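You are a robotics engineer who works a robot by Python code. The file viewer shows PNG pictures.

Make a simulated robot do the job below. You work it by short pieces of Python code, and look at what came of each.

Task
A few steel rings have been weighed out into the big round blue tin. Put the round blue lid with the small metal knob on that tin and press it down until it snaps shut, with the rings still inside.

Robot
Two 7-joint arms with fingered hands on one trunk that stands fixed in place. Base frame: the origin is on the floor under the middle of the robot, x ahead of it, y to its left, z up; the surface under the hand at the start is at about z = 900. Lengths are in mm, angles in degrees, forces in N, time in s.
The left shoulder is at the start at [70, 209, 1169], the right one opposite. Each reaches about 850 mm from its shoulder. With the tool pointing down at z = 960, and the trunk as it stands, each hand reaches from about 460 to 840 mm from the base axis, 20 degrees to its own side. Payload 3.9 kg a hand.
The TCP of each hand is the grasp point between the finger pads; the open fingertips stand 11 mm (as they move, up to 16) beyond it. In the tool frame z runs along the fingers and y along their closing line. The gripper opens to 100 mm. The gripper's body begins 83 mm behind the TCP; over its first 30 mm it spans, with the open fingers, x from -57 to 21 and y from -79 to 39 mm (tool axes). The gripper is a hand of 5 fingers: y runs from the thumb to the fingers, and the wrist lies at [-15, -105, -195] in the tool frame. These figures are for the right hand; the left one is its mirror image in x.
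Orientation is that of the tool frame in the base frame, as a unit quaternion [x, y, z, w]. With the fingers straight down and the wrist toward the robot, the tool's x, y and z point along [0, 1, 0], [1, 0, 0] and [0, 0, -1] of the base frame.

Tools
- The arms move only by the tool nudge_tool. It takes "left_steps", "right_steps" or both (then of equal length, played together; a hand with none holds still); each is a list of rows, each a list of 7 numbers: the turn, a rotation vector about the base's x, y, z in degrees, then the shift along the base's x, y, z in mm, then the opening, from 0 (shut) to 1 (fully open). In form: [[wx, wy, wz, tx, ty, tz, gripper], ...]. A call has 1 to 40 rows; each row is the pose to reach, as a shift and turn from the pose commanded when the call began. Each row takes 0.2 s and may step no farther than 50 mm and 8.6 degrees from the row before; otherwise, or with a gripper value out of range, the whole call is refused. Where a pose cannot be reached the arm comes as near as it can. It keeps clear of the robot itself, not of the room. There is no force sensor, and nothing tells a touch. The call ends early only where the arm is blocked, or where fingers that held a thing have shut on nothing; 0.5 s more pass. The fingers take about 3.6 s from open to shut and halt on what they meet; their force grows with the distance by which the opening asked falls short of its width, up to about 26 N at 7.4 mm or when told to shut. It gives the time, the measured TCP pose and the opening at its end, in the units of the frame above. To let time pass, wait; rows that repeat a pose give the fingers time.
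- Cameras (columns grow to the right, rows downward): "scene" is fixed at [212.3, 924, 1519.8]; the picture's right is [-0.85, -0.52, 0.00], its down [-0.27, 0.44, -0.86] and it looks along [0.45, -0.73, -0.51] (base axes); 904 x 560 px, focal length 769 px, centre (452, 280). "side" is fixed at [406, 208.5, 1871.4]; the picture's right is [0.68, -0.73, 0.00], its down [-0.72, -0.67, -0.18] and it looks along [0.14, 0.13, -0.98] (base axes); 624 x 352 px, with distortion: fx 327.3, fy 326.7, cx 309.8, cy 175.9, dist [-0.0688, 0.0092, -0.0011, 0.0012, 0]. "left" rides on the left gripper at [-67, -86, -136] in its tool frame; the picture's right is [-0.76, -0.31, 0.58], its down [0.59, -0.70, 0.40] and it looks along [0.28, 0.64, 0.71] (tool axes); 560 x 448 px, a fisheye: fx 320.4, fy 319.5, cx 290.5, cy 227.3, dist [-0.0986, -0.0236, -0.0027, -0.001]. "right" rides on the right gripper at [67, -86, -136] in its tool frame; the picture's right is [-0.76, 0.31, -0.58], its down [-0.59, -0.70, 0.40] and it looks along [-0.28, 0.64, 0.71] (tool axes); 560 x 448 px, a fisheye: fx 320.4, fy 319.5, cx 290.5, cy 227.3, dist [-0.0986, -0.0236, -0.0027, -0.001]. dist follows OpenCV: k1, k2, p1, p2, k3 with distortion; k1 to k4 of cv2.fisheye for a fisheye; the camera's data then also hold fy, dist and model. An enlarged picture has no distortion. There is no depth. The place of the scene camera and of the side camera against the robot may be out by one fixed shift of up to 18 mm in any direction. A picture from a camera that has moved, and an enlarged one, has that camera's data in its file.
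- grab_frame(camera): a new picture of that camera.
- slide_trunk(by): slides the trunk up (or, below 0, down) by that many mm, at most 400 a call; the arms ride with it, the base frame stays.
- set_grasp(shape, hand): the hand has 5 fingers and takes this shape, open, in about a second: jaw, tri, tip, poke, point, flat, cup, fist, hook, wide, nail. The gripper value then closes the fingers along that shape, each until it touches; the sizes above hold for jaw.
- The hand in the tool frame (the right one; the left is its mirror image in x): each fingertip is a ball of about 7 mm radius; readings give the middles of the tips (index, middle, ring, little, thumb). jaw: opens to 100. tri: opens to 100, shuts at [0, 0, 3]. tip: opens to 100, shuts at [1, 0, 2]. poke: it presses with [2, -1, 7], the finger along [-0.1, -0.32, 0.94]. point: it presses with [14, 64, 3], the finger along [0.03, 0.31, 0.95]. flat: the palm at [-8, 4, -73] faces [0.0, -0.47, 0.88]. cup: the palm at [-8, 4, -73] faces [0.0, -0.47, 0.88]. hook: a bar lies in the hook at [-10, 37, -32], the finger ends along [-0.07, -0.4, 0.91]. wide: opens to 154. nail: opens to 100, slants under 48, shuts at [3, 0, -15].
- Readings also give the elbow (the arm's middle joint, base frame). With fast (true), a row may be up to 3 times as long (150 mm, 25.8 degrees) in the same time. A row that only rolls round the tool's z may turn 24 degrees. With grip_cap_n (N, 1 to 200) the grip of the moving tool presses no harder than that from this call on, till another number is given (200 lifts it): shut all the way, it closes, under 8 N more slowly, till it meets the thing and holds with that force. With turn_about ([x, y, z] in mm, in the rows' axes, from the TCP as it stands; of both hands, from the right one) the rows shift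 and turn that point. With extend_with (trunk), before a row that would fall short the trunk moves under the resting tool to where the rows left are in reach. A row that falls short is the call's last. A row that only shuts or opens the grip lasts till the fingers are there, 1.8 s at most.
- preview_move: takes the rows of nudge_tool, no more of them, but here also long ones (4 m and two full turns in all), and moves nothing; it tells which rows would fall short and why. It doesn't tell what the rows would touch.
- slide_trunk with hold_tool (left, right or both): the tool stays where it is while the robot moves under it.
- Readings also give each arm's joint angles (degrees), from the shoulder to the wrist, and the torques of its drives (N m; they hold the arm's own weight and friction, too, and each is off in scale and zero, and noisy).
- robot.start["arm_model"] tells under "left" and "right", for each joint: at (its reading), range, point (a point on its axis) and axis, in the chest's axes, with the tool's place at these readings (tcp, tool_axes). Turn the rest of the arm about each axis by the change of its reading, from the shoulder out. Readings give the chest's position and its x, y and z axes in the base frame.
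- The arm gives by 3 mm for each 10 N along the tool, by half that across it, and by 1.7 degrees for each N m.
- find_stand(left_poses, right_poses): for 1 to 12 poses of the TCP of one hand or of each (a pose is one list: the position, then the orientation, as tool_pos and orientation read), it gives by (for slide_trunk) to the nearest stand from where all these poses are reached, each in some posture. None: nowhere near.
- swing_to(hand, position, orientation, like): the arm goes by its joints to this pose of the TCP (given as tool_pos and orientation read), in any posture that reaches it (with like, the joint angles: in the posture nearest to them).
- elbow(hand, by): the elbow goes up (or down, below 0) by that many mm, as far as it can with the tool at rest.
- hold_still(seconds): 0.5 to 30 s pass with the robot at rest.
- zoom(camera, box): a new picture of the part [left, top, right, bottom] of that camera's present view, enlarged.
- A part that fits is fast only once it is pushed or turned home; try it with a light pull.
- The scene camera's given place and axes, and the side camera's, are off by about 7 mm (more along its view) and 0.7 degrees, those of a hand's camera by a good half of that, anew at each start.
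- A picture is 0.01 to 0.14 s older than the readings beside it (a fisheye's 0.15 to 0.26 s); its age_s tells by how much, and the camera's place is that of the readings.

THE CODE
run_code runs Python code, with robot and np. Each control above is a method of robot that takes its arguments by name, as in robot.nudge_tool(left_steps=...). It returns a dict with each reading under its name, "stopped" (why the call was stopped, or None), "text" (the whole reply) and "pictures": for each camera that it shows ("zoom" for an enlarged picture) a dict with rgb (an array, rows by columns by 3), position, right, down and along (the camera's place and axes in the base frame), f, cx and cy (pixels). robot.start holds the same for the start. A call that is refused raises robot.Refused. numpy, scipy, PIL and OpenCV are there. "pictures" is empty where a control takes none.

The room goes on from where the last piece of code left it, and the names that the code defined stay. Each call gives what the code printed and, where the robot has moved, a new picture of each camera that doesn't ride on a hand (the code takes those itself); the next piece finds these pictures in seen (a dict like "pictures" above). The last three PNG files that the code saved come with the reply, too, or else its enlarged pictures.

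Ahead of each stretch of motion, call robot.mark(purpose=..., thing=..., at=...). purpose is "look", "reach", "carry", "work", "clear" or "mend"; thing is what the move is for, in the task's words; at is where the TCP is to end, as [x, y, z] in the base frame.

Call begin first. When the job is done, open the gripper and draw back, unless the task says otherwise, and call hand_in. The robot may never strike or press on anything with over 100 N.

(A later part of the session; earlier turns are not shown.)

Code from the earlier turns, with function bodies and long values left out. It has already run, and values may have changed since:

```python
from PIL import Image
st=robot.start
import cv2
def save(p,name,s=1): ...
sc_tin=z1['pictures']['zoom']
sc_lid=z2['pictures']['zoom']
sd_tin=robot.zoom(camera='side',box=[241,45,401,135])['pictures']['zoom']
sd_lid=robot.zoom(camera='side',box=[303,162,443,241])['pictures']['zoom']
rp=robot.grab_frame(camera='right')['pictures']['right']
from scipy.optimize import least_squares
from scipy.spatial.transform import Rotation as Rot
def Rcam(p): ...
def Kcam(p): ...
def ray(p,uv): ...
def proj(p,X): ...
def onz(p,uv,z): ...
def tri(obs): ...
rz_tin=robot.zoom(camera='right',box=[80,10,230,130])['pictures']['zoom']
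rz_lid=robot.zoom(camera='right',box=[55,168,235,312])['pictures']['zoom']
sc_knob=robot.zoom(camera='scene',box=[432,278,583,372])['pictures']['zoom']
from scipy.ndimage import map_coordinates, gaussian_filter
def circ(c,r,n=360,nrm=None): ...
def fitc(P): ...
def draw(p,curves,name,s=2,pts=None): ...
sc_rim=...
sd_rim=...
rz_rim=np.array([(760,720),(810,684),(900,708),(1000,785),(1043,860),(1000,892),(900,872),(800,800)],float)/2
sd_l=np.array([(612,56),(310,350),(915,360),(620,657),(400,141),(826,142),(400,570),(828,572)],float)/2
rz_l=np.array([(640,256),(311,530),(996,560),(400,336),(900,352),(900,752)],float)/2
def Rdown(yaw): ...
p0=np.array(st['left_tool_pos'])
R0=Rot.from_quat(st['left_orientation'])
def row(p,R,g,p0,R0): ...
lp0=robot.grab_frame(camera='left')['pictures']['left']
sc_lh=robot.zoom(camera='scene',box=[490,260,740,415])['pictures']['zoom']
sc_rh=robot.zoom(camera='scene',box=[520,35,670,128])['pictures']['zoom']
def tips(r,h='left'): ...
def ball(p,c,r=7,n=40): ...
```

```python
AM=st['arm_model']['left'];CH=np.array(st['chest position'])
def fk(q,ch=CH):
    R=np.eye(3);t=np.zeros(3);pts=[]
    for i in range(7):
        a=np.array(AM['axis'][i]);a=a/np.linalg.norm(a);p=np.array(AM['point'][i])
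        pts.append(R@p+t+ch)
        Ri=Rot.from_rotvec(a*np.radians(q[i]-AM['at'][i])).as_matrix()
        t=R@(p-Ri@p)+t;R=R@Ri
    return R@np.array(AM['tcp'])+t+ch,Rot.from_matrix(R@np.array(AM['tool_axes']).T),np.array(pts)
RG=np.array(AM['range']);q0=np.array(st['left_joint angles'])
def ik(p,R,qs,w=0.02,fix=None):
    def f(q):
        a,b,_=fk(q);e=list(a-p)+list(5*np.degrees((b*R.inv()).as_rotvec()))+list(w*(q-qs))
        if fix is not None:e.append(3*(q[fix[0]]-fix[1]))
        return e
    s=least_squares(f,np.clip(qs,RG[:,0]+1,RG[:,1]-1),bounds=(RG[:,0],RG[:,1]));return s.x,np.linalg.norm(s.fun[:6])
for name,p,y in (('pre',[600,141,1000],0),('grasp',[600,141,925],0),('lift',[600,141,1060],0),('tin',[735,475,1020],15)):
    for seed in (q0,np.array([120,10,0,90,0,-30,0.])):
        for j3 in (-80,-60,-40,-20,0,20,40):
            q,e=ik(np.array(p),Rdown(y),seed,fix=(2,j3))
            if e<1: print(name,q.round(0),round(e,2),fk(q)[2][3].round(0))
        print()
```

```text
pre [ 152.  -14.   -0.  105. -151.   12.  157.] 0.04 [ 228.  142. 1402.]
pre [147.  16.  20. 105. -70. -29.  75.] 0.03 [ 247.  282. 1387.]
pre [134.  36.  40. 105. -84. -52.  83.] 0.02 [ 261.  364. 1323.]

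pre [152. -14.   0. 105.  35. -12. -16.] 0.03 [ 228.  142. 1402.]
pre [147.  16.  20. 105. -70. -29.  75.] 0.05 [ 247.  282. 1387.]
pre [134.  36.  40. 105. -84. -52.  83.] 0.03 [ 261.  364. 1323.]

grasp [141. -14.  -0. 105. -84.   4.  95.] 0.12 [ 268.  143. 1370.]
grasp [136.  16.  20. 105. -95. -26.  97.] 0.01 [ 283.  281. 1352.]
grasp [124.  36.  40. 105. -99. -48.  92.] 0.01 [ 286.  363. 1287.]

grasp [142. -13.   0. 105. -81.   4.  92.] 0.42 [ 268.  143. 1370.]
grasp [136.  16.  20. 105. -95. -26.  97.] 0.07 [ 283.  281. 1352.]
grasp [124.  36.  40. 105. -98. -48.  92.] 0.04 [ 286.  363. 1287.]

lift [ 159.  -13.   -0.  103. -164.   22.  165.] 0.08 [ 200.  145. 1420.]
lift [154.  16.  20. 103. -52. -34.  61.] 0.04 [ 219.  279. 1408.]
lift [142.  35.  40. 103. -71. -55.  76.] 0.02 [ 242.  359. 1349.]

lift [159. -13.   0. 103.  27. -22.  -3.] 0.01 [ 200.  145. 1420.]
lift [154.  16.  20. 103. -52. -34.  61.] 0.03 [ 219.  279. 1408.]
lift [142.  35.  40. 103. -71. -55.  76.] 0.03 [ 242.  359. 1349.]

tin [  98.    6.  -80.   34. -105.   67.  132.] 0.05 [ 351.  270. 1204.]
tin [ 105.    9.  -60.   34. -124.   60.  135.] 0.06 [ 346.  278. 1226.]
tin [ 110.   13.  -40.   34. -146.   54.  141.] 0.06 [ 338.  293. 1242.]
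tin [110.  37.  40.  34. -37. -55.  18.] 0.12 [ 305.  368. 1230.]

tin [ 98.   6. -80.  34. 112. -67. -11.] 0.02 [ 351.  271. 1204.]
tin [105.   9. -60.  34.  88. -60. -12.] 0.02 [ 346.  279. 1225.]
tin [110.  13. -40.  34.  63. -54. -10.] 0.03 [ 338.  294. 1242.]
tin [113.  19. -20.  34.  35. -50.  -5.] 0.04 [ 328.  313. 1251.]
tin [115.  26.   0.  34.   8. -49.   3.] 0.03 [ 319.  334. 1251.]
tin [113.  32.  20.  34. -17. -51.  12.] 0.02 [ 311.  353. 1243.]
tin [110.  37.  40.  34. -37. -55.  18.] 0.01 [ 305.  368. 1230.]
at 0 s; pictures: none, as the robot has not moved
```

```python
rt=np.vstack([tips(st,'right'),[446,19,1330],[496,-47,1345]])
for yaw,z,j3 in ((0,1000,25),(-10,1000,25),(-15,1000,20),(-10,1020,25)):
    qp,e=ik(np.array([597,143,z]),Rdown(yaw),np.array([140,26,30,105,-78,-40,80.]),fix=(2,j3))
    print(yaw,z,qp.round(1),e)
    for s in np.linspace(0,1,11):
        a,b,pts=fk(q0+(qp-q0)*s);cam=a+b.apply([-67,-86,-136])
        print(' ',a.round(0),b.apply([0,0,1]),'cam',cam.round(0),'elbow',pts[3].round(0),'d_right',min(np.linalg.norm(rt-cam,axis=1).min(),np.linalg.norm(rt-pts[6],axis=1).min()).round(0))
```

```text
0 1000 [144.4  23.2  25.  105.9 -76.3 -35.7  79.4] 0.0007271144901714087
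  [ 330.  501. 1192.] [ 0.  0. -1.] cam [ 285.  402. 1328.] elbow [ 186.  132. 1423.] d_right 415.0
  [ 375.  504. 1143.] [-0.05  0.05 -1.  ] cam [ 327.  404. 1277.] elbow [ 199.  152. 1422.] d_right 406.0
  [ 419.  495. 1094.] [-0.08  0.09 -0.99] cam [ 366.  395. 1226.] elbow [ 210.  172. 1420.] d_right 398.0
  [ 461.  472. 1048.] [-0.08  0.11 -0.99] cam [ 400.  374. 1179.] elbow [ 219.  191. 1417.] d_right 389.0
  [ 499.  438. 1008.] [-0.06  0.13 -0.99] cam [ 431.  343. 1138.] elbow [ 228.  210. 1412.] d_right 358.0
  [531. 394. 977.] [-0.04  0.13 -0.99] cam [ 457.  303. 1106.] elbow [ 235.  228. 1407.] d_right 319.0
  [558. 344. 957.] [-0.02  0.12 -0.99] cam [ 478.  258. 1085.] elbow [ 241.  245. 1400.] d_right 278.0
  [578. 291. 949.] [-0.   0.1 -1. ] cam [ 494.  209. 1078.] elbow [ 245.  262. 1394.] d_right 236.0
  [591. 237. 954.] [ 0.01  0.07 -1.  ] cam [ 505.  160. 1084.] elbow [ 248.  279. 1387.] d_right 193.0
  [597. 187. 971.] [ 0.01  0.04 -1.  ] cam [ 511.  115. 1104.] elbow [ 249.  295. 1380.] d_right 151.0
  [ 597.  143. 1000.] [ 0.  0. -1.] cam [ 511.   76. 1136.] elbow [ 249.  312. 1373.] d_right 114.0
-10 1000 [143.8  26.8  25.  105.3 -72.4 -30.5  61.7] 0.007411578290618577
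  [ 330.  501. 1192.] [ 0.  0. -1.] cam [ 285.  402. 1328.] elbow [ 186.  132. 1423.] d_right 415.0
  [ 376.  504. 1142.] [-0.05  0.05 -1.  ] cam [ 326.  404. 1275.] elbow [ 199.  154. 1423.] d_right 408.0
  [ 420.  494. 1091.] [-0.07  0.09 -0.99] cam [ 362.  396. 1223.] elbow [ 210.  176. 1420.] d_right 401.0
  [ 462.  471. 1044.] [-0.07  0.12 -0.99] cam [ 395.  376. 1175.] elbow [ 220.  197. 1417.] d_right 393.0
  [ 499.  436. 1003.] [-0.05  0.13 -0.99] cam [ 424.  346. 1133.] elbow [ 229.  217. 1411.] d_right 365.0
  [532. 392. 972.] [-0.03  0.13 -0.99] cam [ 449.  308. 1100.] elbow [ 236.  237. 1405.] d_right 328.0
  [558. 341. 952.] [-0.01  0.12 -0.99] cam [ 469.  263. 1080.] elbow [ 242.  256. 1398.] d_right 289.0
  [577. 288. 945.] [ 0.01  0.1  -0.99] cam [ 484.  216. 1073.] elbow [ 246.  275. 1390.] d_right 248.0
  [590. 235. 951.] [ 0.02  0.07 -1.  ] cam [ 495.  169. 1081.] elbow [ 248.  293. 1382.] d_right 206.0
  [597. 186. 969.] [ 0.01  0.04 -1.  ] cam [ 501.  127. 1102.] elbow [ 248.  311. 1374.] d_right 165.0
  [ 597.  143. 1000.] [ 0.  0. -1.] cam [ 501.   92. 1136.] elbow [ 247.  329. 1365.] d_right 129.0
-15 1000 [145.9  22.6  20.  104.6 -60.2 -22.5  44.6] 0.020851423543190375
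  [ 330.  501. 1192.] [ 0.  0. -1.] cam [ 285.  402. 1328.] elbow [ 186.  132. 1423.] d_right 415.0
  [ 379.  504. 1148.] [-0.03  0.06 -1.  ] cam [ 324.  404. 1280.] elbow [ 198.  152. 1423.] d_right 407.0
  [ 426.  495. 1105.] [-0.02  0.11 -0.99] cam [ 360.  396. 1233.] elbow [ 208.  172. 1421.] d_right 399.0
  [ 471.  473. 1063.] [-0.01  0.14 -0.99] cam [ 394.  378. 1188.] elbow [ 217.  191. 1418.] d_right 390.0
  [ 510.  441. 1026.] [ 0.02  0.15 -0.99] cam [ 423.  351. 1148.] elbow [ 225.  210. 1414.] d_right 367.0
  [543. 400. 997.] [ 0.05  0.16 -0.99] cam [ 449.  316. 1117.] elbow [ 231.  228. 1409.] d_right 330.0
  [569. 353. 976.] [ 0.06  0.14 -0.99] cam [ 470.  274. 1096.] elbow [ 237.  245. 1404.] d_right 292.0
  [588. 301. 965.] [ 0.07  0.12 -0.99] cam [ 486.  229. 1087.] elbow [ 241.  262. 1397.] d_right 251.0
  [598. 247. 965.] [ 0.06  0.09 -0.99] cam [ 495.  183. 1090.] elbow [ 243.  279. 1391.] d_right 210.0
  [601. 194. 977.] [ 0.03  0.05 -1.  ] cam [ 499.  139. 1107.] elbow [ 245.  295. 1384.] d_right 170.0
  [ 597.  143. 1000.] [ 0.  0. -1.] cam [ 497.  101. 1136.] elbow [ 244.  312. 1377.] d_right 136.0
-10 1020 [146.3  26.6  25.  104.9 -66.5 -32.   57.4] 0.009834711672823333
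  [ 330.  501. 1192.] [ 0.  0. -1.] cam [ 285.  402. 1328.] elbow [ 186.  132. 1423.] d_right 415.0
  [ 377.  505. 1144.] [-0.04  0.05 -1.  ] cam [ 326.  405. 1277.] elbow [ 198.  154. 1423.] d_right 407.0
  [ 424.  495. 1096.] [-0.05  0.1  -0.99] cam [ 363.  396. 1226.] elbow [ 208.  176. 1422.] d_right 400.0
  [ 467.  472. 1052.] [-0.04  0.13 -0.99] cam [ 397.  377. 1180.] elbow [ 217.  197. 1418.] d_right 391.0
  [ 507.  438. 1014.] [-0.01  0.14 -0.99] cam [ 427.  347. 1140.] elbow [ 225.  217. 1414.] d_right 363.0
  [540. 395. 985.] [ 0.01  0.14 -0.99] cam [ 453.  309. 1109.] elbow [ 231.  236. 1409.] d_right 324.0
  [566. 345. 967.] [ 0.03  0.13 -0.99] cam [ 474.  264. 1091.] elbow [ 236.  255. 1403.] d_right 283.0
  [586. 292. 962.] [ 0.04  0.11 -0.99] cam [ 490.  217. 1087.] elbow [ 239.  274. 1396.] d_right 240.0
  [597. 238. 969.] [ 0.04  0.08 -1.  ] cam [ 500.  170. 1096.] elbow [ 240.  292. 1389.] d_right 196.0
  [601. 188. 988.] [ 0.02  0.04 -1.  ] cam [ 504.  127. 1120.] elbow [ 240.  310. 1381.] d_right 154.0
  [ 597.  143. 1020.] [ 0.  0. -1.] cam [ 501.   92. 1156.] elbow [ 239.  328. 1373.] d_right 121.0
at 0 s; pictures: none, as the robot has not moved
```

```python
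print('pot',tri([(st['pictures']['scene'],(447,412)),(st['pictures']['side'],(305.5,155))]))
for P,yaw,j3 in (([570,210,1090],-10,20),([560,230,1100],-8,20)):
    qp,e=ik(np.array(P),Rdown(yaw),np.array([140,26,30,105,-60,-40,60.]),fix=(2,j3))
    print(yaw,P,qp.round(1),e)
    for s in np.linspace(0,1,11):
        a,b,pts=fk(q0+(qp-q0)*s);cam=a+b.apply([-67,-86,-136])
        print(' ',a.round(0),b.apply([0,0,1]),'cam',cam.round(0),'elbow',pts[3].round(0),'d_right',min(np.linalg.norm(rt-cam,axis=1).min(),np.linalg.norm(rt-pts[6],axis=1).min()).round(0))
lz_tin=robot.zoom(camera='left',box=[335,45,480,175])['pictures']['zoom']
lz_f=robot.zoom(camera='left',box=[200,180,400,420])['pictures']['zoom']
sd_rh=robot.zoom(camera='side',box=[400,205,540,290])['pictures']['zoom']
sd_lh=robot.zoom(camera='side',box=[110,115,250,200])['pictures']['zoom']
save(lz_tin,'a.png',2)
draw(lz_f,[ball(lz_f,c) for c in tips(st)],'b.png',2)
draw(sd_rh,[ball(sd_rh,c) for c in tips(st,'right')],'c1.png',2)
draw(sd_lh,[ball(sd_lh,c) for c in tips(st)],'c2.png',2)
Image.fromarray(np.vstack([np.array(Image.open('c1.png')),np.array(Image.open('c2.png'))])).save('c.png')
import os;os.remove('c1.png');os.remove('c2.png')
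```

```text
pot (array([563.14, 373.13, 962.75]), [np.float64(4.256520720194921), np.float64(4.256520720194825)])
-10 [570, 210, 1090] [160.5  37.9  20.  108.1 -52.6 -41.8  41.2] 0.005185408221659149
  [ 330.  501. 1192.] [ 0.  0. -1.] cam [ 285.  402. 1328.] elbow [ 186.  132. 1423.] d_right 415.0
  [ 374.  512. 1148.] [-0.01  0.06 -1.  ] cam [ 318.  411. 1278.] elbow [ 192.  160. 1427.] d_right 415.0
  [ 418.  511. 1106.] [ 0.01  0.11 -0.99] cam [ 351.  409. 1230.] elbow [ 195.  187. 1429.] d_right 413.0
  [ 461.  496. 1069.] [ 0.04  0.14 -0.99] cam [ 384.  396. 1188.] elbow [ 198.  214. 1429.] d_right 407.0
  [ 500.  470. 1039.] [ 0.07  0.16 -0.98] cam [ 414.  372. 1155.] elbow [ 199.  240. 1427.] d_right 389.0
  [ 533.  436. 1019.] [ 0.09  0.17 -0.98] cam [ 442.  340. 1133.] elbow [ 198.  266. 1423.] d_right 351.0
  [ 558.  394. 1009.] [ 0.1   0.15 -0.98] cam [ 465.  302. 1124.] elbow [ 196.  290. 1418.] d_right 310.0
  [ 576.  347. 1011.] [ 0.09  0.13 -0.99] cam [ 481.  261. 1129.] elbow [ 193.  314. 1410.] d_right 266.0
  [ 584.  299. 1025.] [ 0.07  0.09 -0.99] cam [ 488.  221. 1149.] elbow [ 188.  336. 1402.] d_right 224.0
  [ 582.  252. 1052.] [ 0.03  0.05 -1.  ] cam [ 486.  186. 1182.] elbow [ 182.  358. 1392.] d_right 191.0
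  [ 570.  210. 1090.] [ 0.  0. -1.] cam [ 474.  159. 1226.] elbow [ 174.  379. 1380.] d_right 177.0
-8 [560, 230, 1100] [163.3  43.   20.  109.6 -55.  -46.9  44.2] 0.004734262633374227
  [ 330.  501. 1192.] [ 0.  0. -1.] cam [ 285.  402. 1328.] elbow [ 186.  132. 1423.] d_right 415.0
  [ 371.  515. 1145.] [-0.01  0.06 -1.  ] cam [ 316.  413. 1276.] elbow [ 191.  162. 1428.] d_right 418.0
  [ 413.  514. 1101.] [ 0.01  0.1  -0.99] cam [ 348.  413. 1227.] elbow [ 193.  192. 1431.] d_right 418.0
  [ 454.  501. 1063.] [ 0.03  0.13 -0.99] cam [ 379.  400. 1184.] elbow [ 194.  222. 1431.] d_right 413.0
  [ 491.  476. 1033.] [ 0.06  0.15 -0.99] cam [ 410.  377. 1151.] elbow [ 193.  251. 1428.] d_right 396.0
  [ 524.  442. 1014.] [ 0.08  0.15 -0.98] cam [ 437.  345. 1130.] elbow [ 191.  278. 1424.] d_right 358.0
  [ 549.  401. 1006.] [ 0.08  0.14 -0.99] cam [ 459.  308. 1123.] elbow [ 187.  305. 1417.] d_right 317.0
  [ 566.  356. 1011.] [ 0.08  0.12 -0.99] cam [ 475.  268. 1131.] elbow [ 182.  330. 1408.] d_right 274.0
  [ 574.  310. 1029.] [ 0.05  0.08 -0.99] cam [ 483.  230. 1153.] elbow [ 176.  355. 1397.] d_right 233.0
  [ 572.  267. 1059.] [ 0.03  0.04 -1.  ] cam [ 480.  198. 1189.] elbow [ 168.  378. 1384.] d_right 204.0
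  [ 560.  230. 1100.] [ 0.  0. -1.] cam [ 466.  176. 1236.] elbow [ 159.  399. 1370.] d_right 184.0
at 0 s; pictures: a.png, b.png, c.png
```

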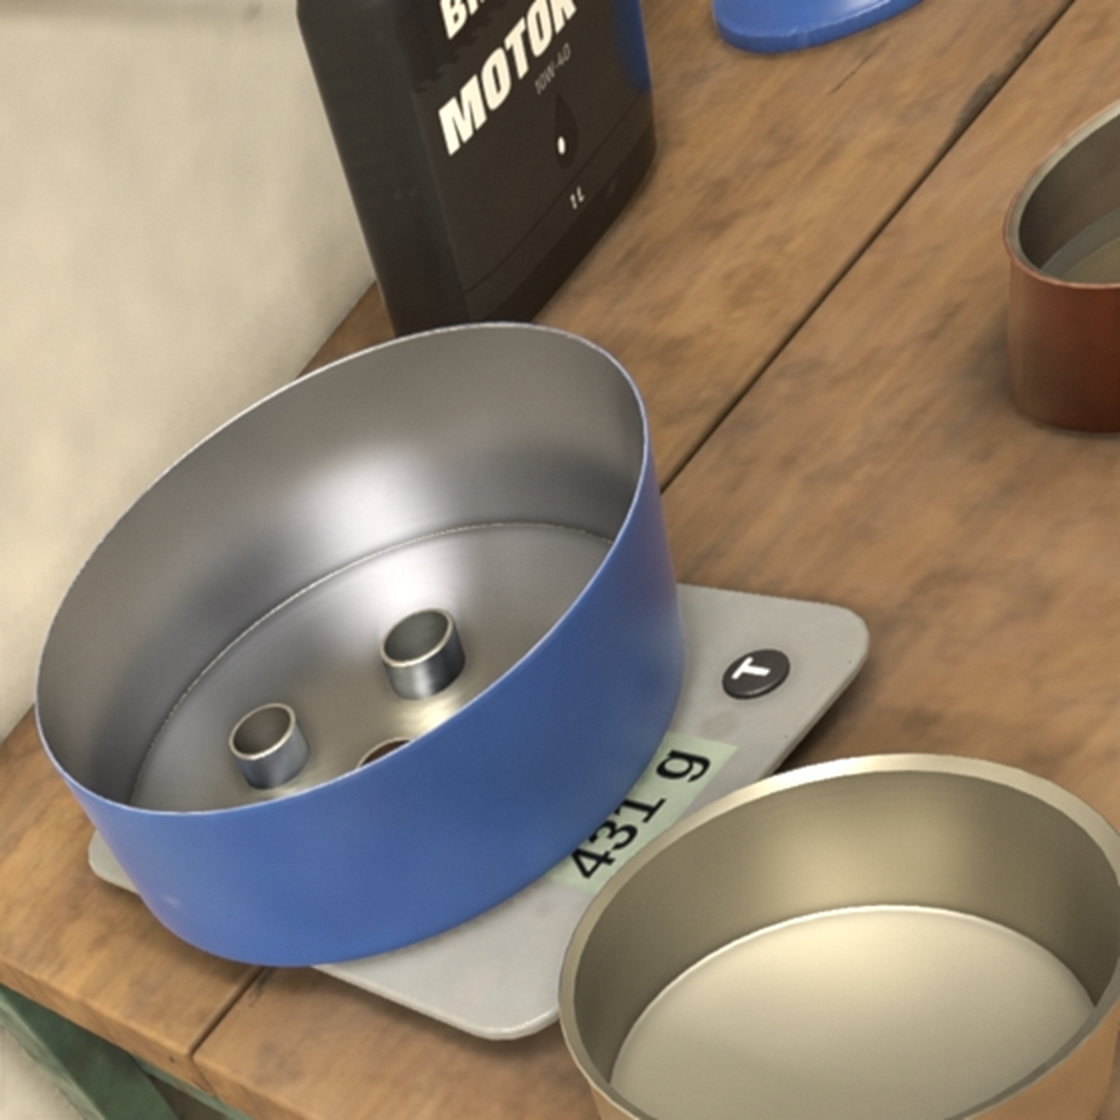

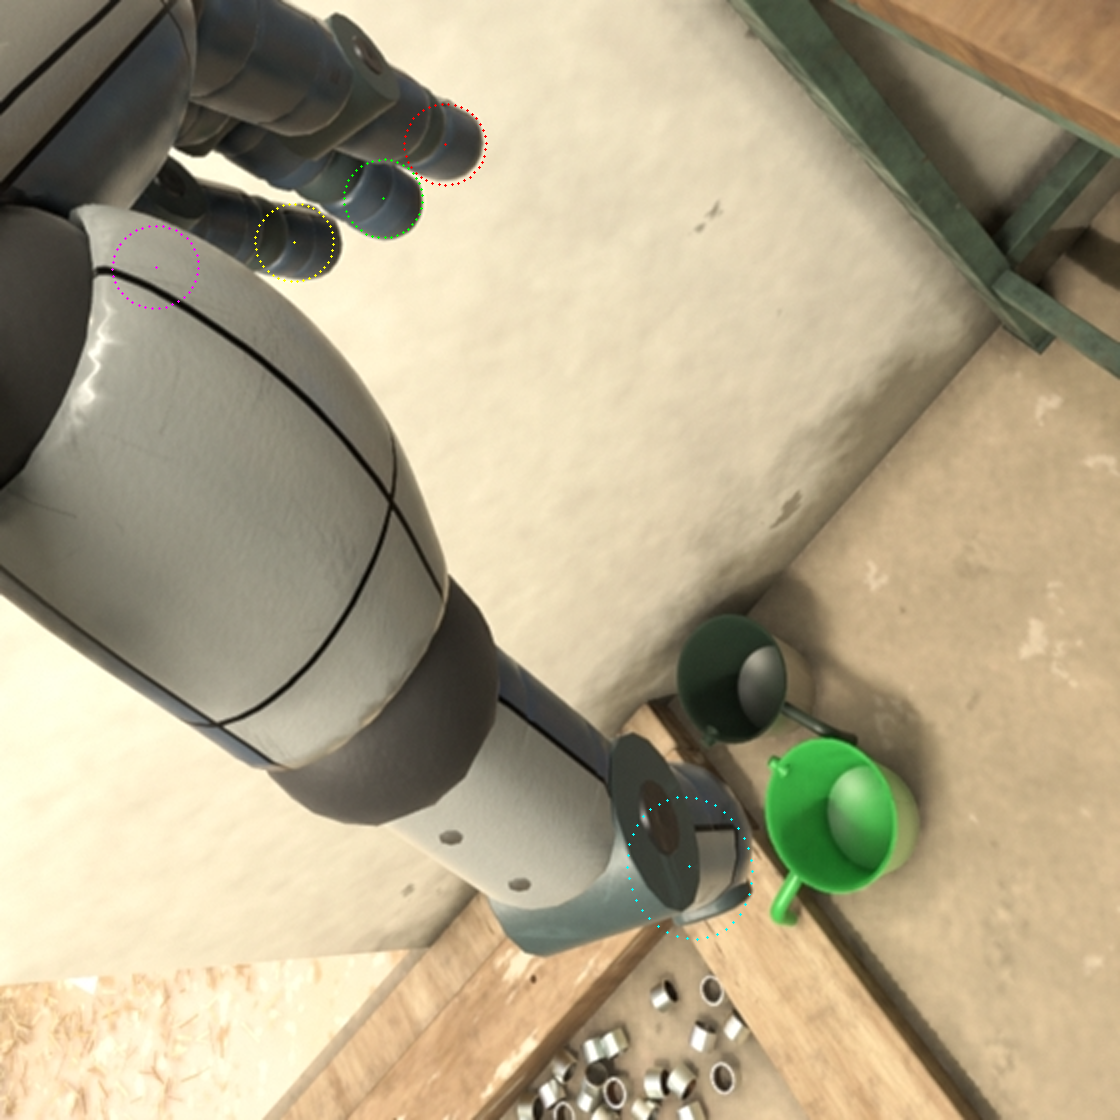

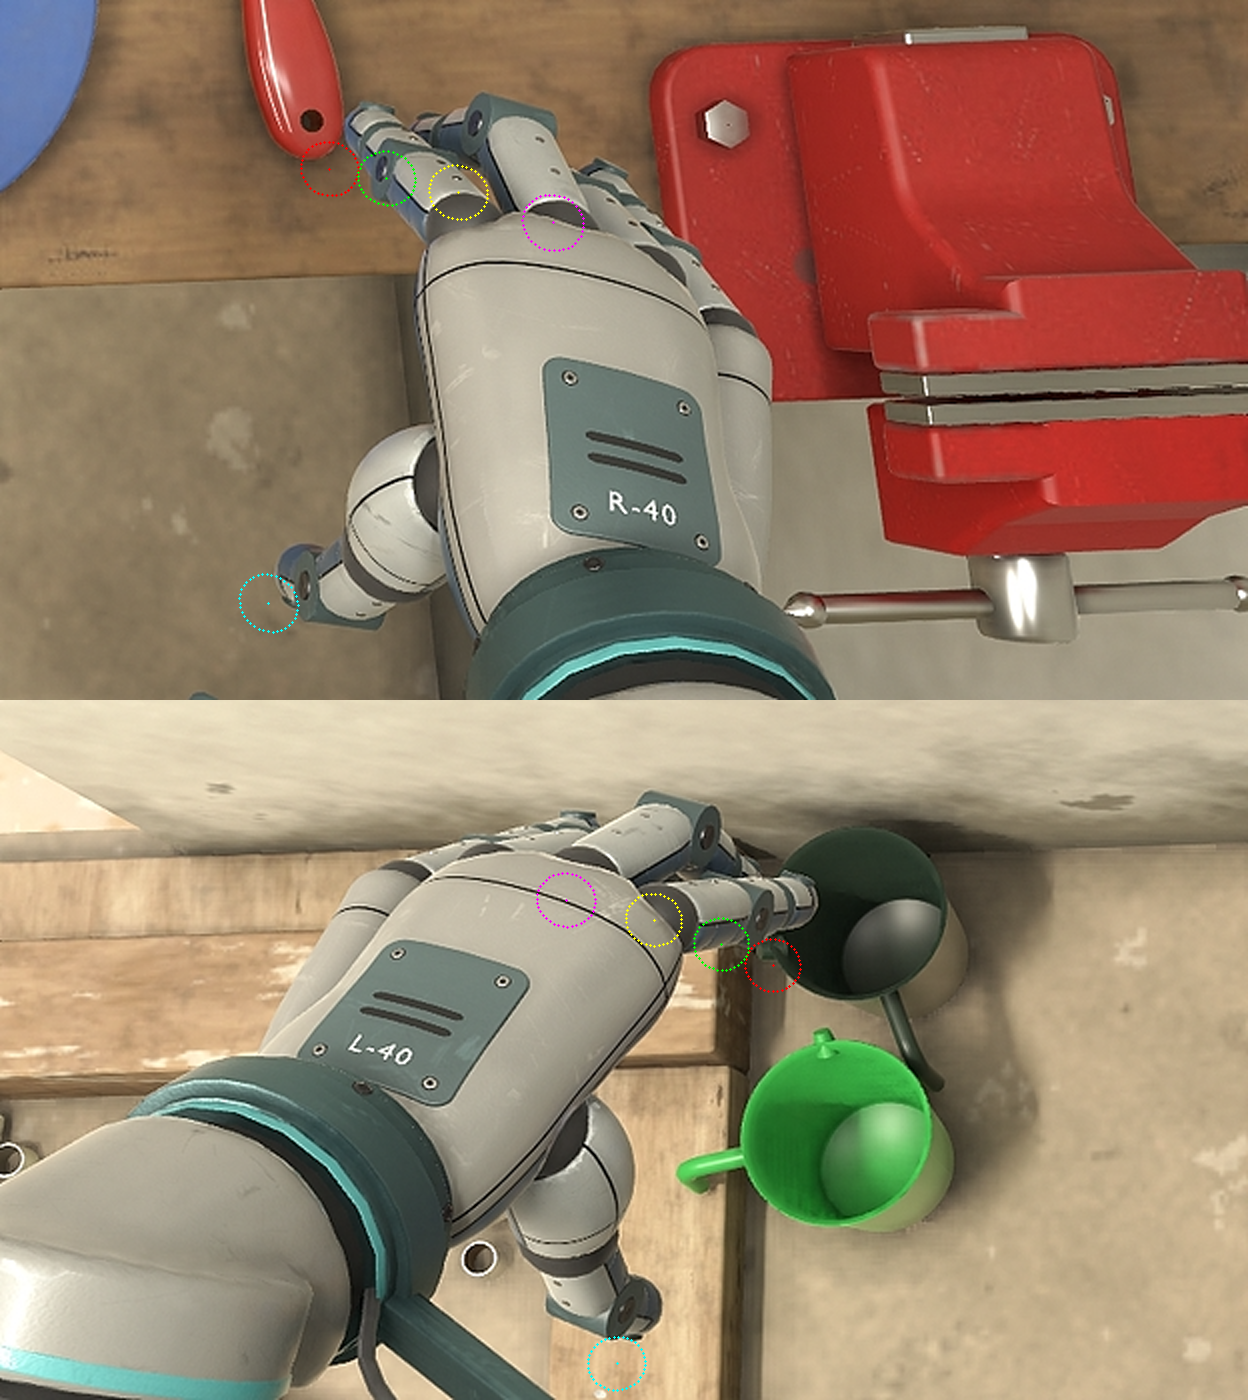

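```python
P=[590,170,1075]
qp,e=ik(np.array(P),Rdown(-10),np.array([150,26,15,105,-45,-30,40.]),fix=(2,15))
path=np.array([fk(q0+(qp-q0)*s)[0] for s in np.linspace(0,1,21)])
print(qp.round(1),e,path[path[:,2].argmin()])
assert path[:,2].min()>1005
robot.mark(purpose='reach',thing='knob of the round blue lid',at=[597,145,925])
r=robot.set_grasp(shape='tri',hand='left');print(r['left_fingertips'],r['stopped'])
r=robot.swing_to(hand='left',position=P,orientation=list(Rdown(-10).as_quat()),like=list(qp));print(r['text'])
r1=r
lp1=robot.grab_frame(camera='left')['pictures']['left'];save(lp1,'a.png',2)
```

```text
[158.   20.4  15.  104.6 -37.1 -29.3  31.9] 0.004280911997601111 [ 607.4   317.29 1041.32]
[[-8.0, 55.2, -0.3], [9.2, 56.6, 4.3], [24.0, -14.7, -35.1], [35.1, -13.6, -41.3], [0.3, -58.5, 3.7]] None
time: 4.2
left_tool_pos: [590.3, 171.2, 1074.9]
left_orientation: [0.765, 0.644, 0.001, -0.001]
left_grip_width: 99.7
left_shape: tri
left_fingertips: [[-8.0, 55.2, -0.3], [9.2, 56.6, 4.3], [23.0, -15.4, -41.2], [32.9, -16.3, -48.2], [0.3, -58.5, 3.7]]
left_joint angles: [158.4, 19.3, 14.0, 104.6, -35.0, -28.6, 30.2]
left_joint torques: [16.97, -1.77, 3.74, -6.06, -0.16, 0.36, 0.06]
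left_elbow: [197.7, 296.0, 1412.9]
right_tool_pos: [552.9, 0.6, 1194.7]
right_orientation: [0.514, 0.858, 0.0, -0.001]
right_grip_width: 99.9
right_shape: jaw
right_fingertips: [[6.0, 54.4, 0.2], [-10.5, 56.3, 3.9], [-27.7, 56.9, -0.3], [-43.8, 52.8, -20.8], [-0.1, -57.6, 2.7]]
right_joint angles: [162.9, 7.8, 30.9, 92.3, -6.9, -46.8, 17.9]
right_joint torques: [12.86, 2.75, 2.7, -8.58, -0.06, 0.62, 0.07]
right_elbow: [178.4, -236.1, 1433.4]
trunk travel left (down, up): [-811.0, 29.0]
chest position: [-0.0, 1.2, 1169.4]
chest axes: [[1.0, 0.0, 0.0001], [0.0, 1.0, 0.0001], [-0.0001, -0.0001, 1.0]]
at 4 s; pictures: scene, side, a.png
```

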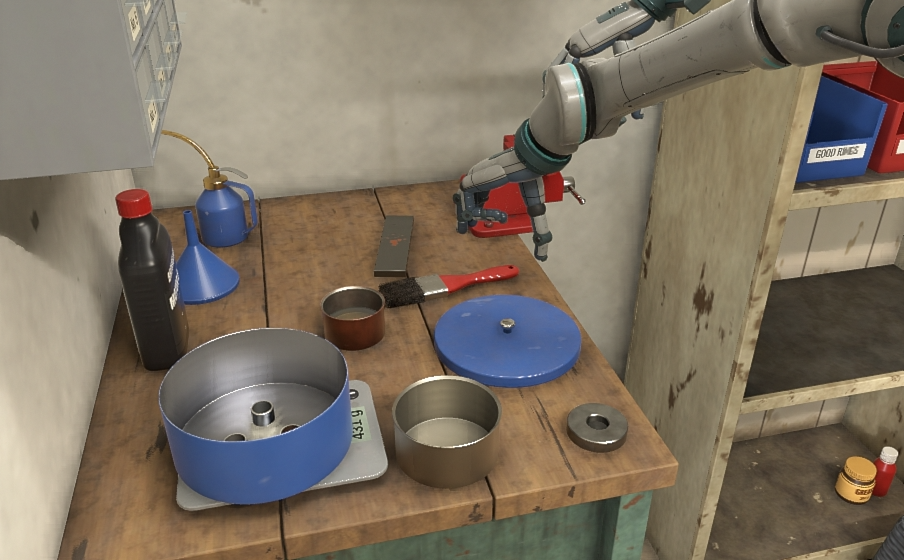

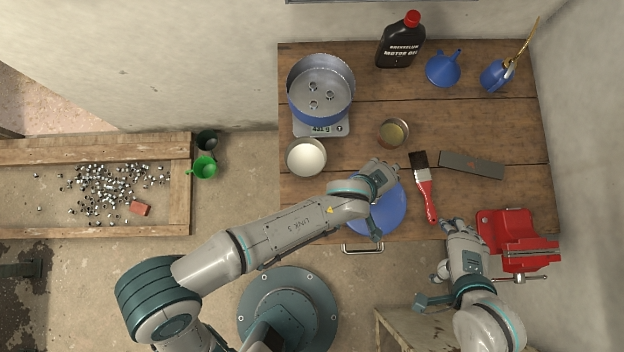

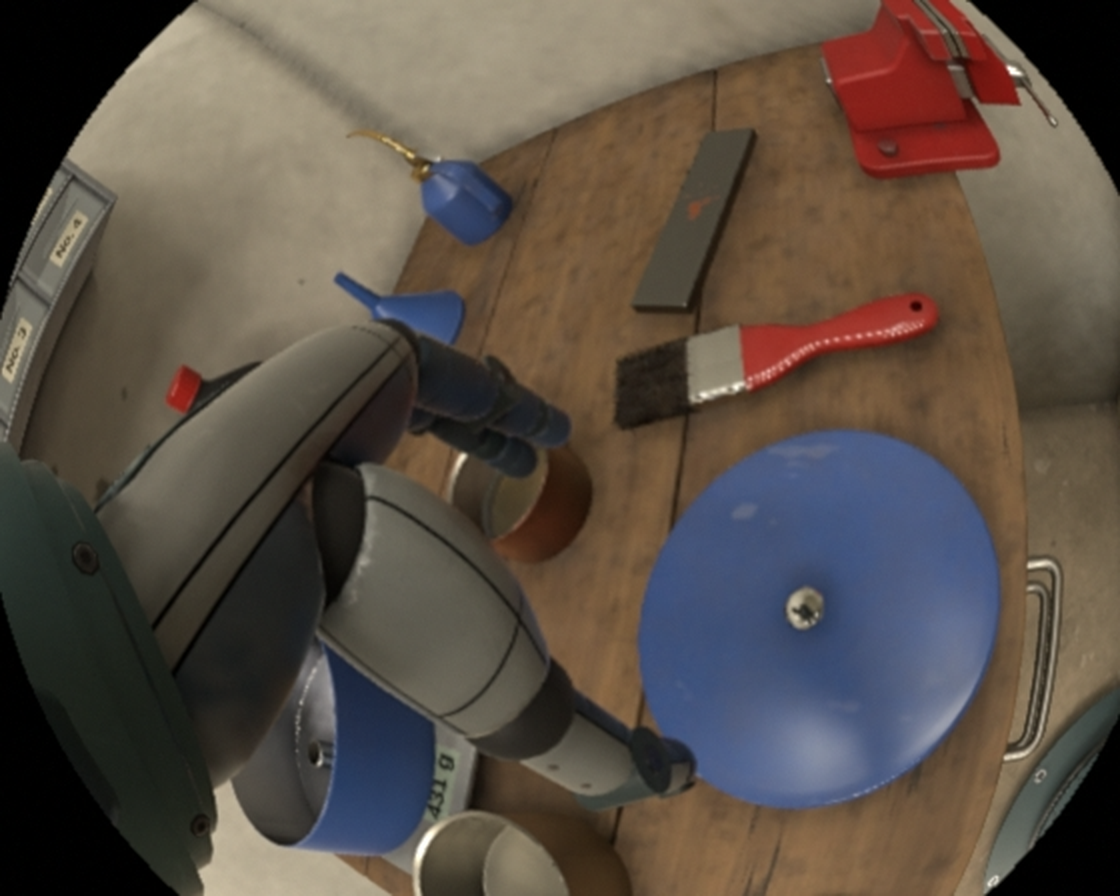

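```python
lz1=robot.zoom(camera='left',box=[305,200,510,410])['pictures']['zoom']
sc_lid1=robot.zoom(camera='scene',box=[424,287,592,391])['pictures']['zoom']
sc_h1=robot.zoom(camera='scene',box=[430,175,581,269])['pictures']['zoom']
lz1b=robot.zoom(camera='left',box=[110,310,250,440])['pictures']['zoom']
save(lz1,'a.png',2);save(sc_lid1,'b.png',1.5);draw(sc_h1,[ball(sc_h1,c) for c in tips(r1)],'c.png',1.5)
```

```text
at 4 s; pictures: a.png, b.png, c.png
```

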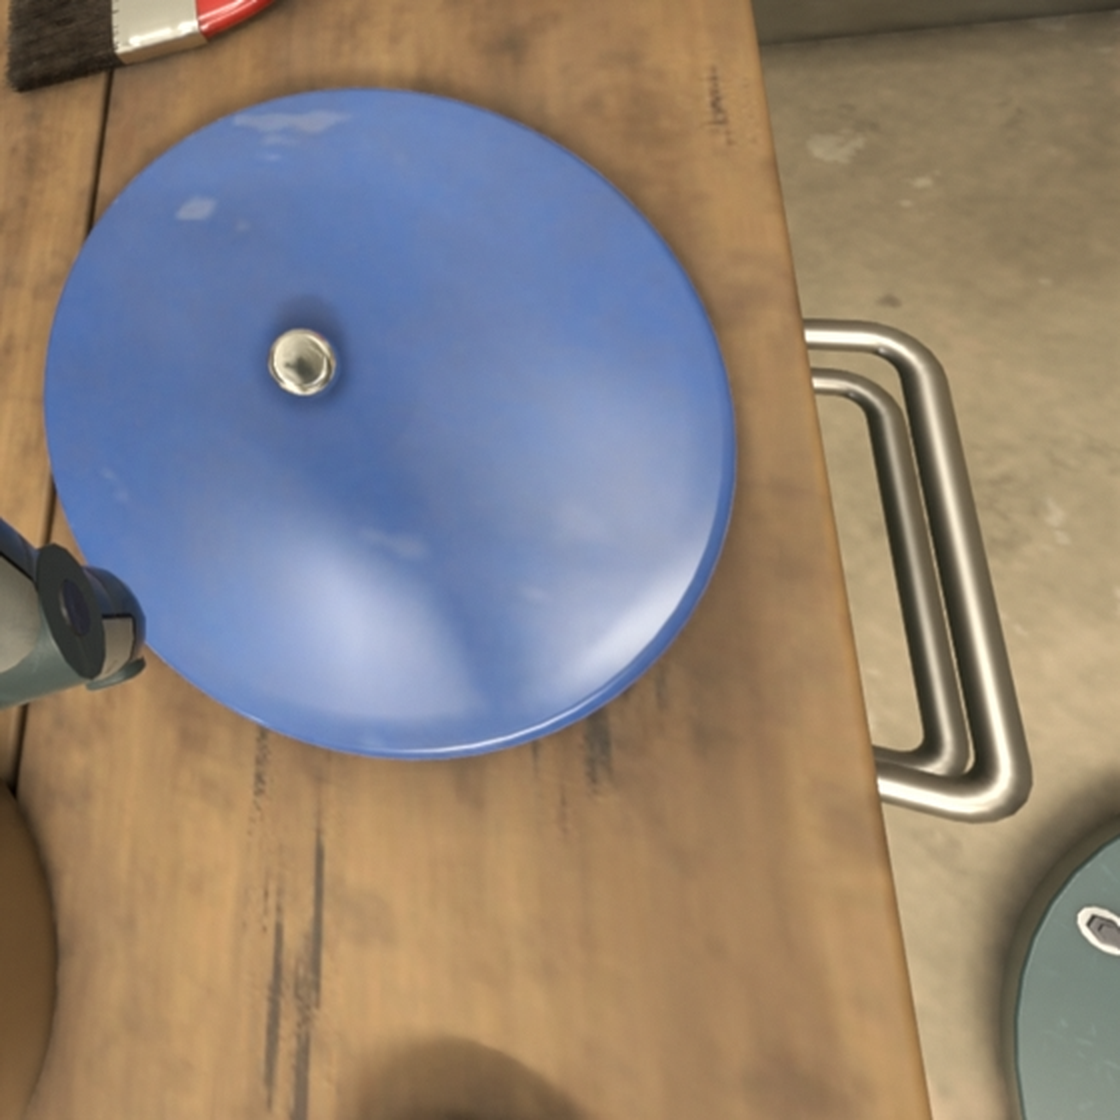

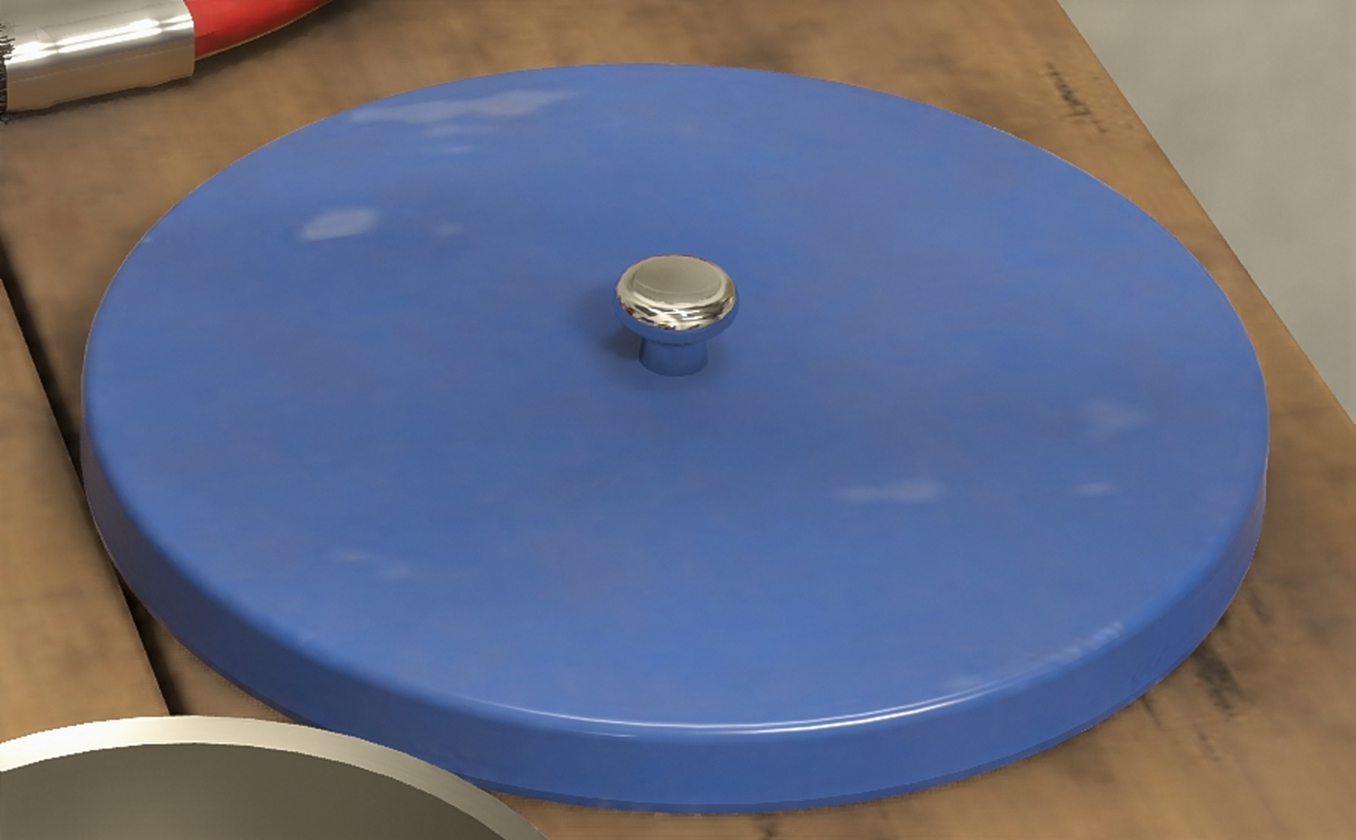

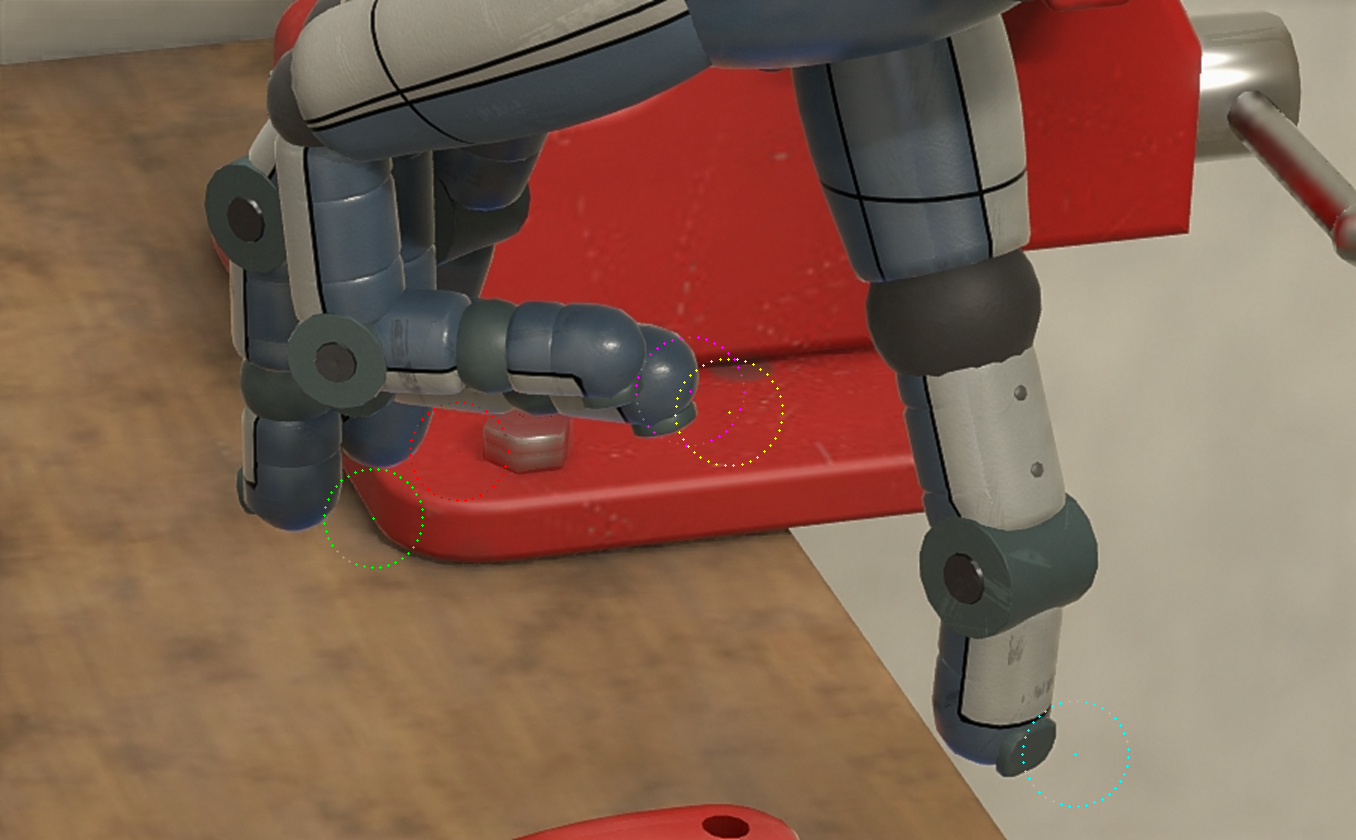

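```python
CAMS=['scene','side','left','right']
def corr(p,d):
    R=Rcam(p);U,_,Vt=np.linalg.svd(R);R=U@Vt;q=dict(p);q['position']=p['position']+d[:3]@R
    R2=Rot.from_rotvec(np.radians(d[3:])).as_matrix()@R
    q['right'],q['down'],q['along']=R2;return q
A=lambda u,v,s=1:np.array([u,v])/s
tl0,tr0,tl1=tips(st),tips(st,'right'),tips(r1)
known=[('scene',sc_lh,A(1124,610,1.5),tl0[4],.8),('scene',sc_lh,A(222,690,1.5),tl0[2],.8),
('scene',sc_rh,A(1054,713,1.5),tr0[4],1.2),('scene',sc_rh,A(264,691,1.5),tr0[0],1.2),
('scene',sc_h1,A(293,481,1.5),tl1[1],.7),('scene',sc_h1,A(382,420,1.5),tl1[0],.7),('scene',sc_h1,A(989,710,1.5),tl1[4],.8),
('side',sd_rh,A(370,130,2),tr0[0],1.5),('side',sd_rh,A(305,572,2),tr0[4],1.5),('side',sd_lh,A(793,205,2),tl0[0],1.2),('side',sd_lh,A(632,606,2),tl0[4],1.2),
('left',lz_f,A(445,142,2),tl0[0],.7),('left',lz_f,A(384,200,2),tl0[1],.7),('left',lz_f,A(303,243,2),tl0[2],.7),
('right',rp,A(623,426,2),tr0[0],1),('right',rp,A(655,460,2),tr0[1],1)]
LM={'knob':[('scene',sc_lid1,A(677,279,1.5)),('left',lz1,A(302,362,2)),('right',rz_lid,A(715,495,2)),('side',sd_lid,A(625,345,2))],
'T':[('scene',sc_tin,A(653,227)),('side',sd_tin,A(764,649,2)),('left',lz_tin,A(756,671,2)),('right',rz_tin,A(926,985,2))],
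'ringA':[('scene',sc_tin,A(433,261.5)),('side',sd_tin,A(692,382,2)),('left',lz_tin,A(418,638,2))],
'ringB':[('side',sd_tin,A(562,315,2)),('left',lz_tin,A(263,731,2)),('right',rz_tin,A(893,828,2))],
'b1':[('scene',sc_lid1,A(339,224,1.5)),('left',lz1,A(196,209,2)),('right',rz_lid,A(903,462,2)),('side',sd_lid,A(771,212,2))],
'b2':[('scene',sc_lid1,A(1094,489,1.5)),('left',lz1,A(533,594,2)),('right',rz_lid,A(449,620,2)),('side',sd_lid,A(471,524,2))],
'hole':[('left',lp1,A(916,306,2)),('right',rp,A(483,621,2)),('side',sd_lid,A(1155,513,2)),('scene',sc_lh,A(113,41,1.5))]}
lz_rim=np.array([(37,690),(90,561),(200,442),(330,361),(490,322),(600,347),(646,440),(610,555),(500,677),(350,772),(170,813),(80,789)],float)/2
RIM=[['scene',sc_tin,sc_rim],['side',sd_tin,sd_rim],['left',lz_tin,lz_rim],['right',rz_tin,rz_rim]]
def perp(p,uv,X):
    d=ray(p,uv)[0];v=X-p['position'];e=v-d*(v@d);a=np.cross(d,p['down']);a/=np.linalg.norm(a);return np.array([e@a,e@np.cross(d,a)])
def circres(p,uv,c,r,nrm=None):
    d=ray(p,uv);o=p['position']-np.array(c)
    if nrm is not None:
        Ri=Rot.from_rotvec([nrm[0],nrm[1],0]).inv();d=Ri.apply(d);o=Ri.apply(o)
    P=o+d*(-o[2]/d[:,2:3]);rr=np.linalg.norm(P[:,:2],axis=1);u=P/rr[:,None];t=np.c_[-u[:,1],u[:,0],0*rr]
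    n=np.cross(d,t);n/=np.linalg.norm(n,axis=1,keepdims=True);return (rr-r)*np.abs((n*u).sum(1))
def BA():
    names=list(LM);X0=np.array([tri([(p,u) for _,p,u in LM[n]])[0] for n in names])
    def f(x):
        D={c:x[6*i:6*i+6] for i,c in enumerate(CAMS)};e=[]
        for c in CAMS:e+=list(D[c][:3]/(12 if c in('scene','side') else 3))+list(D[c][3:]/(.6 if c in('scene','side') else .35))
        for c,p,u,X,s in known:e+=list(perp(corr(p,D[c]),u,X)/s)
        for n,X in zip(names,x[28:].reshape(-1,3)):
            for c,p,u in LM[n]:e+=list(perp(corr(p,D[c]),u,X)/(.6 if c!='right' else 1))
        for c,p,u in RIM:e+=list(circres(corr(p,D[c]),u,x[24:27],x[27])/(.4 if c!='right' else 1.5)*np.sqrt(15/max(15,len(u))))
        return np.array(e)
    s=least_squares(f,np.r_[np.zeros(24),735,475,1000,98,X0.ravel()],loss='soft_l1');x=s.x
    sd=np.sqrt(np.diag(np.linalg.inv(s.jac.T@s.jac)))
    D={c:x[6*i:6*i+6] for i,c in enumerate(CAMS)};L=dict(zip(names,x[28:].reshape(-1,3)))
    print('rms',np.sqrt(np.mean(s.fun**2)),'max',np.abs(s.fun).max(),np.abs(s.fun).argmax());print(D);print('tin',x[24:28],sd[24:28]);print(L,sd[28:31])
    return D,L,x[24:28]
D,L,TIN=BA()
def ridge(p,C,w=3,thr=8):
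    u=proj(p,C);t=np.roll(u,-1,0)-np.roll(u,1,0);t/=np.linalg.norm(t,axis=1,keepdims=True);n=np.c_[-t[:,1],t[:,0]]
    g=p['rgb'].astype(float).mean(2);s=np.arange(-w-2,w+2.01,.25);out=[]
    for a,b,tt in zip(u,n,t):
        v=np.mean([map_coordinates(g,[(a[1]+k*tt[1]+s*b[1]-.5),(a[0]+k*tt[0]+s*b[0]-.5)],order=1) for k in(-2,-1,0,1,2)],0)
        sc=v[8:-8]-np.maximum(v[:-16],v[16:]);i=sc.argmax()
        if sc[i]>thr and 0<i<len(sc)-1:
            j=i+8+np.argmax(v[i+4:i+13])-4;out.append(a+s[j]*b)
    return np.array(out)
for k in RIM[:3]:
    k[2]=ridge(corr(k[1],D[k[0]]),circ(TIN[:3],TIN[3],120));print(k[0],len(k[2]))
D,L,TIN=BA()
draw(corr(sc_tin,D['scene']),[circ(TIN[:3],TIN[3],120)],'a.png',1.5)
```

```text
rms 0.7491228508005795 max 2.7981024331156195 154
{'scene': array([10.27,  9.39, -2.14, -0.23, -0.11,  0.14]), 'side': array([-3.74, 11.  ,  8.86,  0.16,  0.31,  0.42]), 'left': array([ 0.54,  1.25, -2.92, -0.34,  0.19,  0.07]), 'right': array([-2.16, -0.08, -3.89,  0.05,  0.29, -0.07])}
tin [ 722.95  474.69 1000.6    97.79] [1.11 0.71 0.99 0.26]
{'knob': array([590.13, 141.89, 932.89]), 'T': array([687.81, 361.92, 918.52]), 'ringA': array([744.09, 453.57, 936.76]), 'ringB': array([729.66, 510.5 , 937.55]), 'b1': array([660.81, 134.72, 915.83]), 'b2': array([514.61, 138.69, 916.58]), 'hole': array([672.06, -22.64, 913.29])} [0.85 0.64 1.14]
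scene 117
side 107
left 97
rms 0.38566241941559404 max 2.5680380941606074 432
{'scene': array([11.43, 10.24, -0.07, -0.31, -0.04, -0.04]), 'side': array([-6.71, 11.13,  9.56,  0.14,  0.08,  0.41]), 'left': array([-0.91,  1.61, -1.96, -0.45, -0.09,  0.21]), 'right': array([-2.57,  0.12, -4.37,  0.02,  0.14, -0.06])}
tin [ 722.86  474.12 1001.39   97.51] [1.07 0.7  0.94 0.25]
{'knob': array([590.63, 141.58, 933.03]), 'T': array([688.28, 361.17, 919.44]), 'ringA': array([744.45, 452.69, 937.75]), 'ringB': array([729.9 , 509.48, 938.48]), 'b1': array([661.3 , 134.28, 916.06]), 'b2': array([515.21, 138.42, 916.49]), 'hole': array([672.71, -23.25, 913.32])} [0.83 0.65 1.15]
at 4 s; pictures: a.png
```

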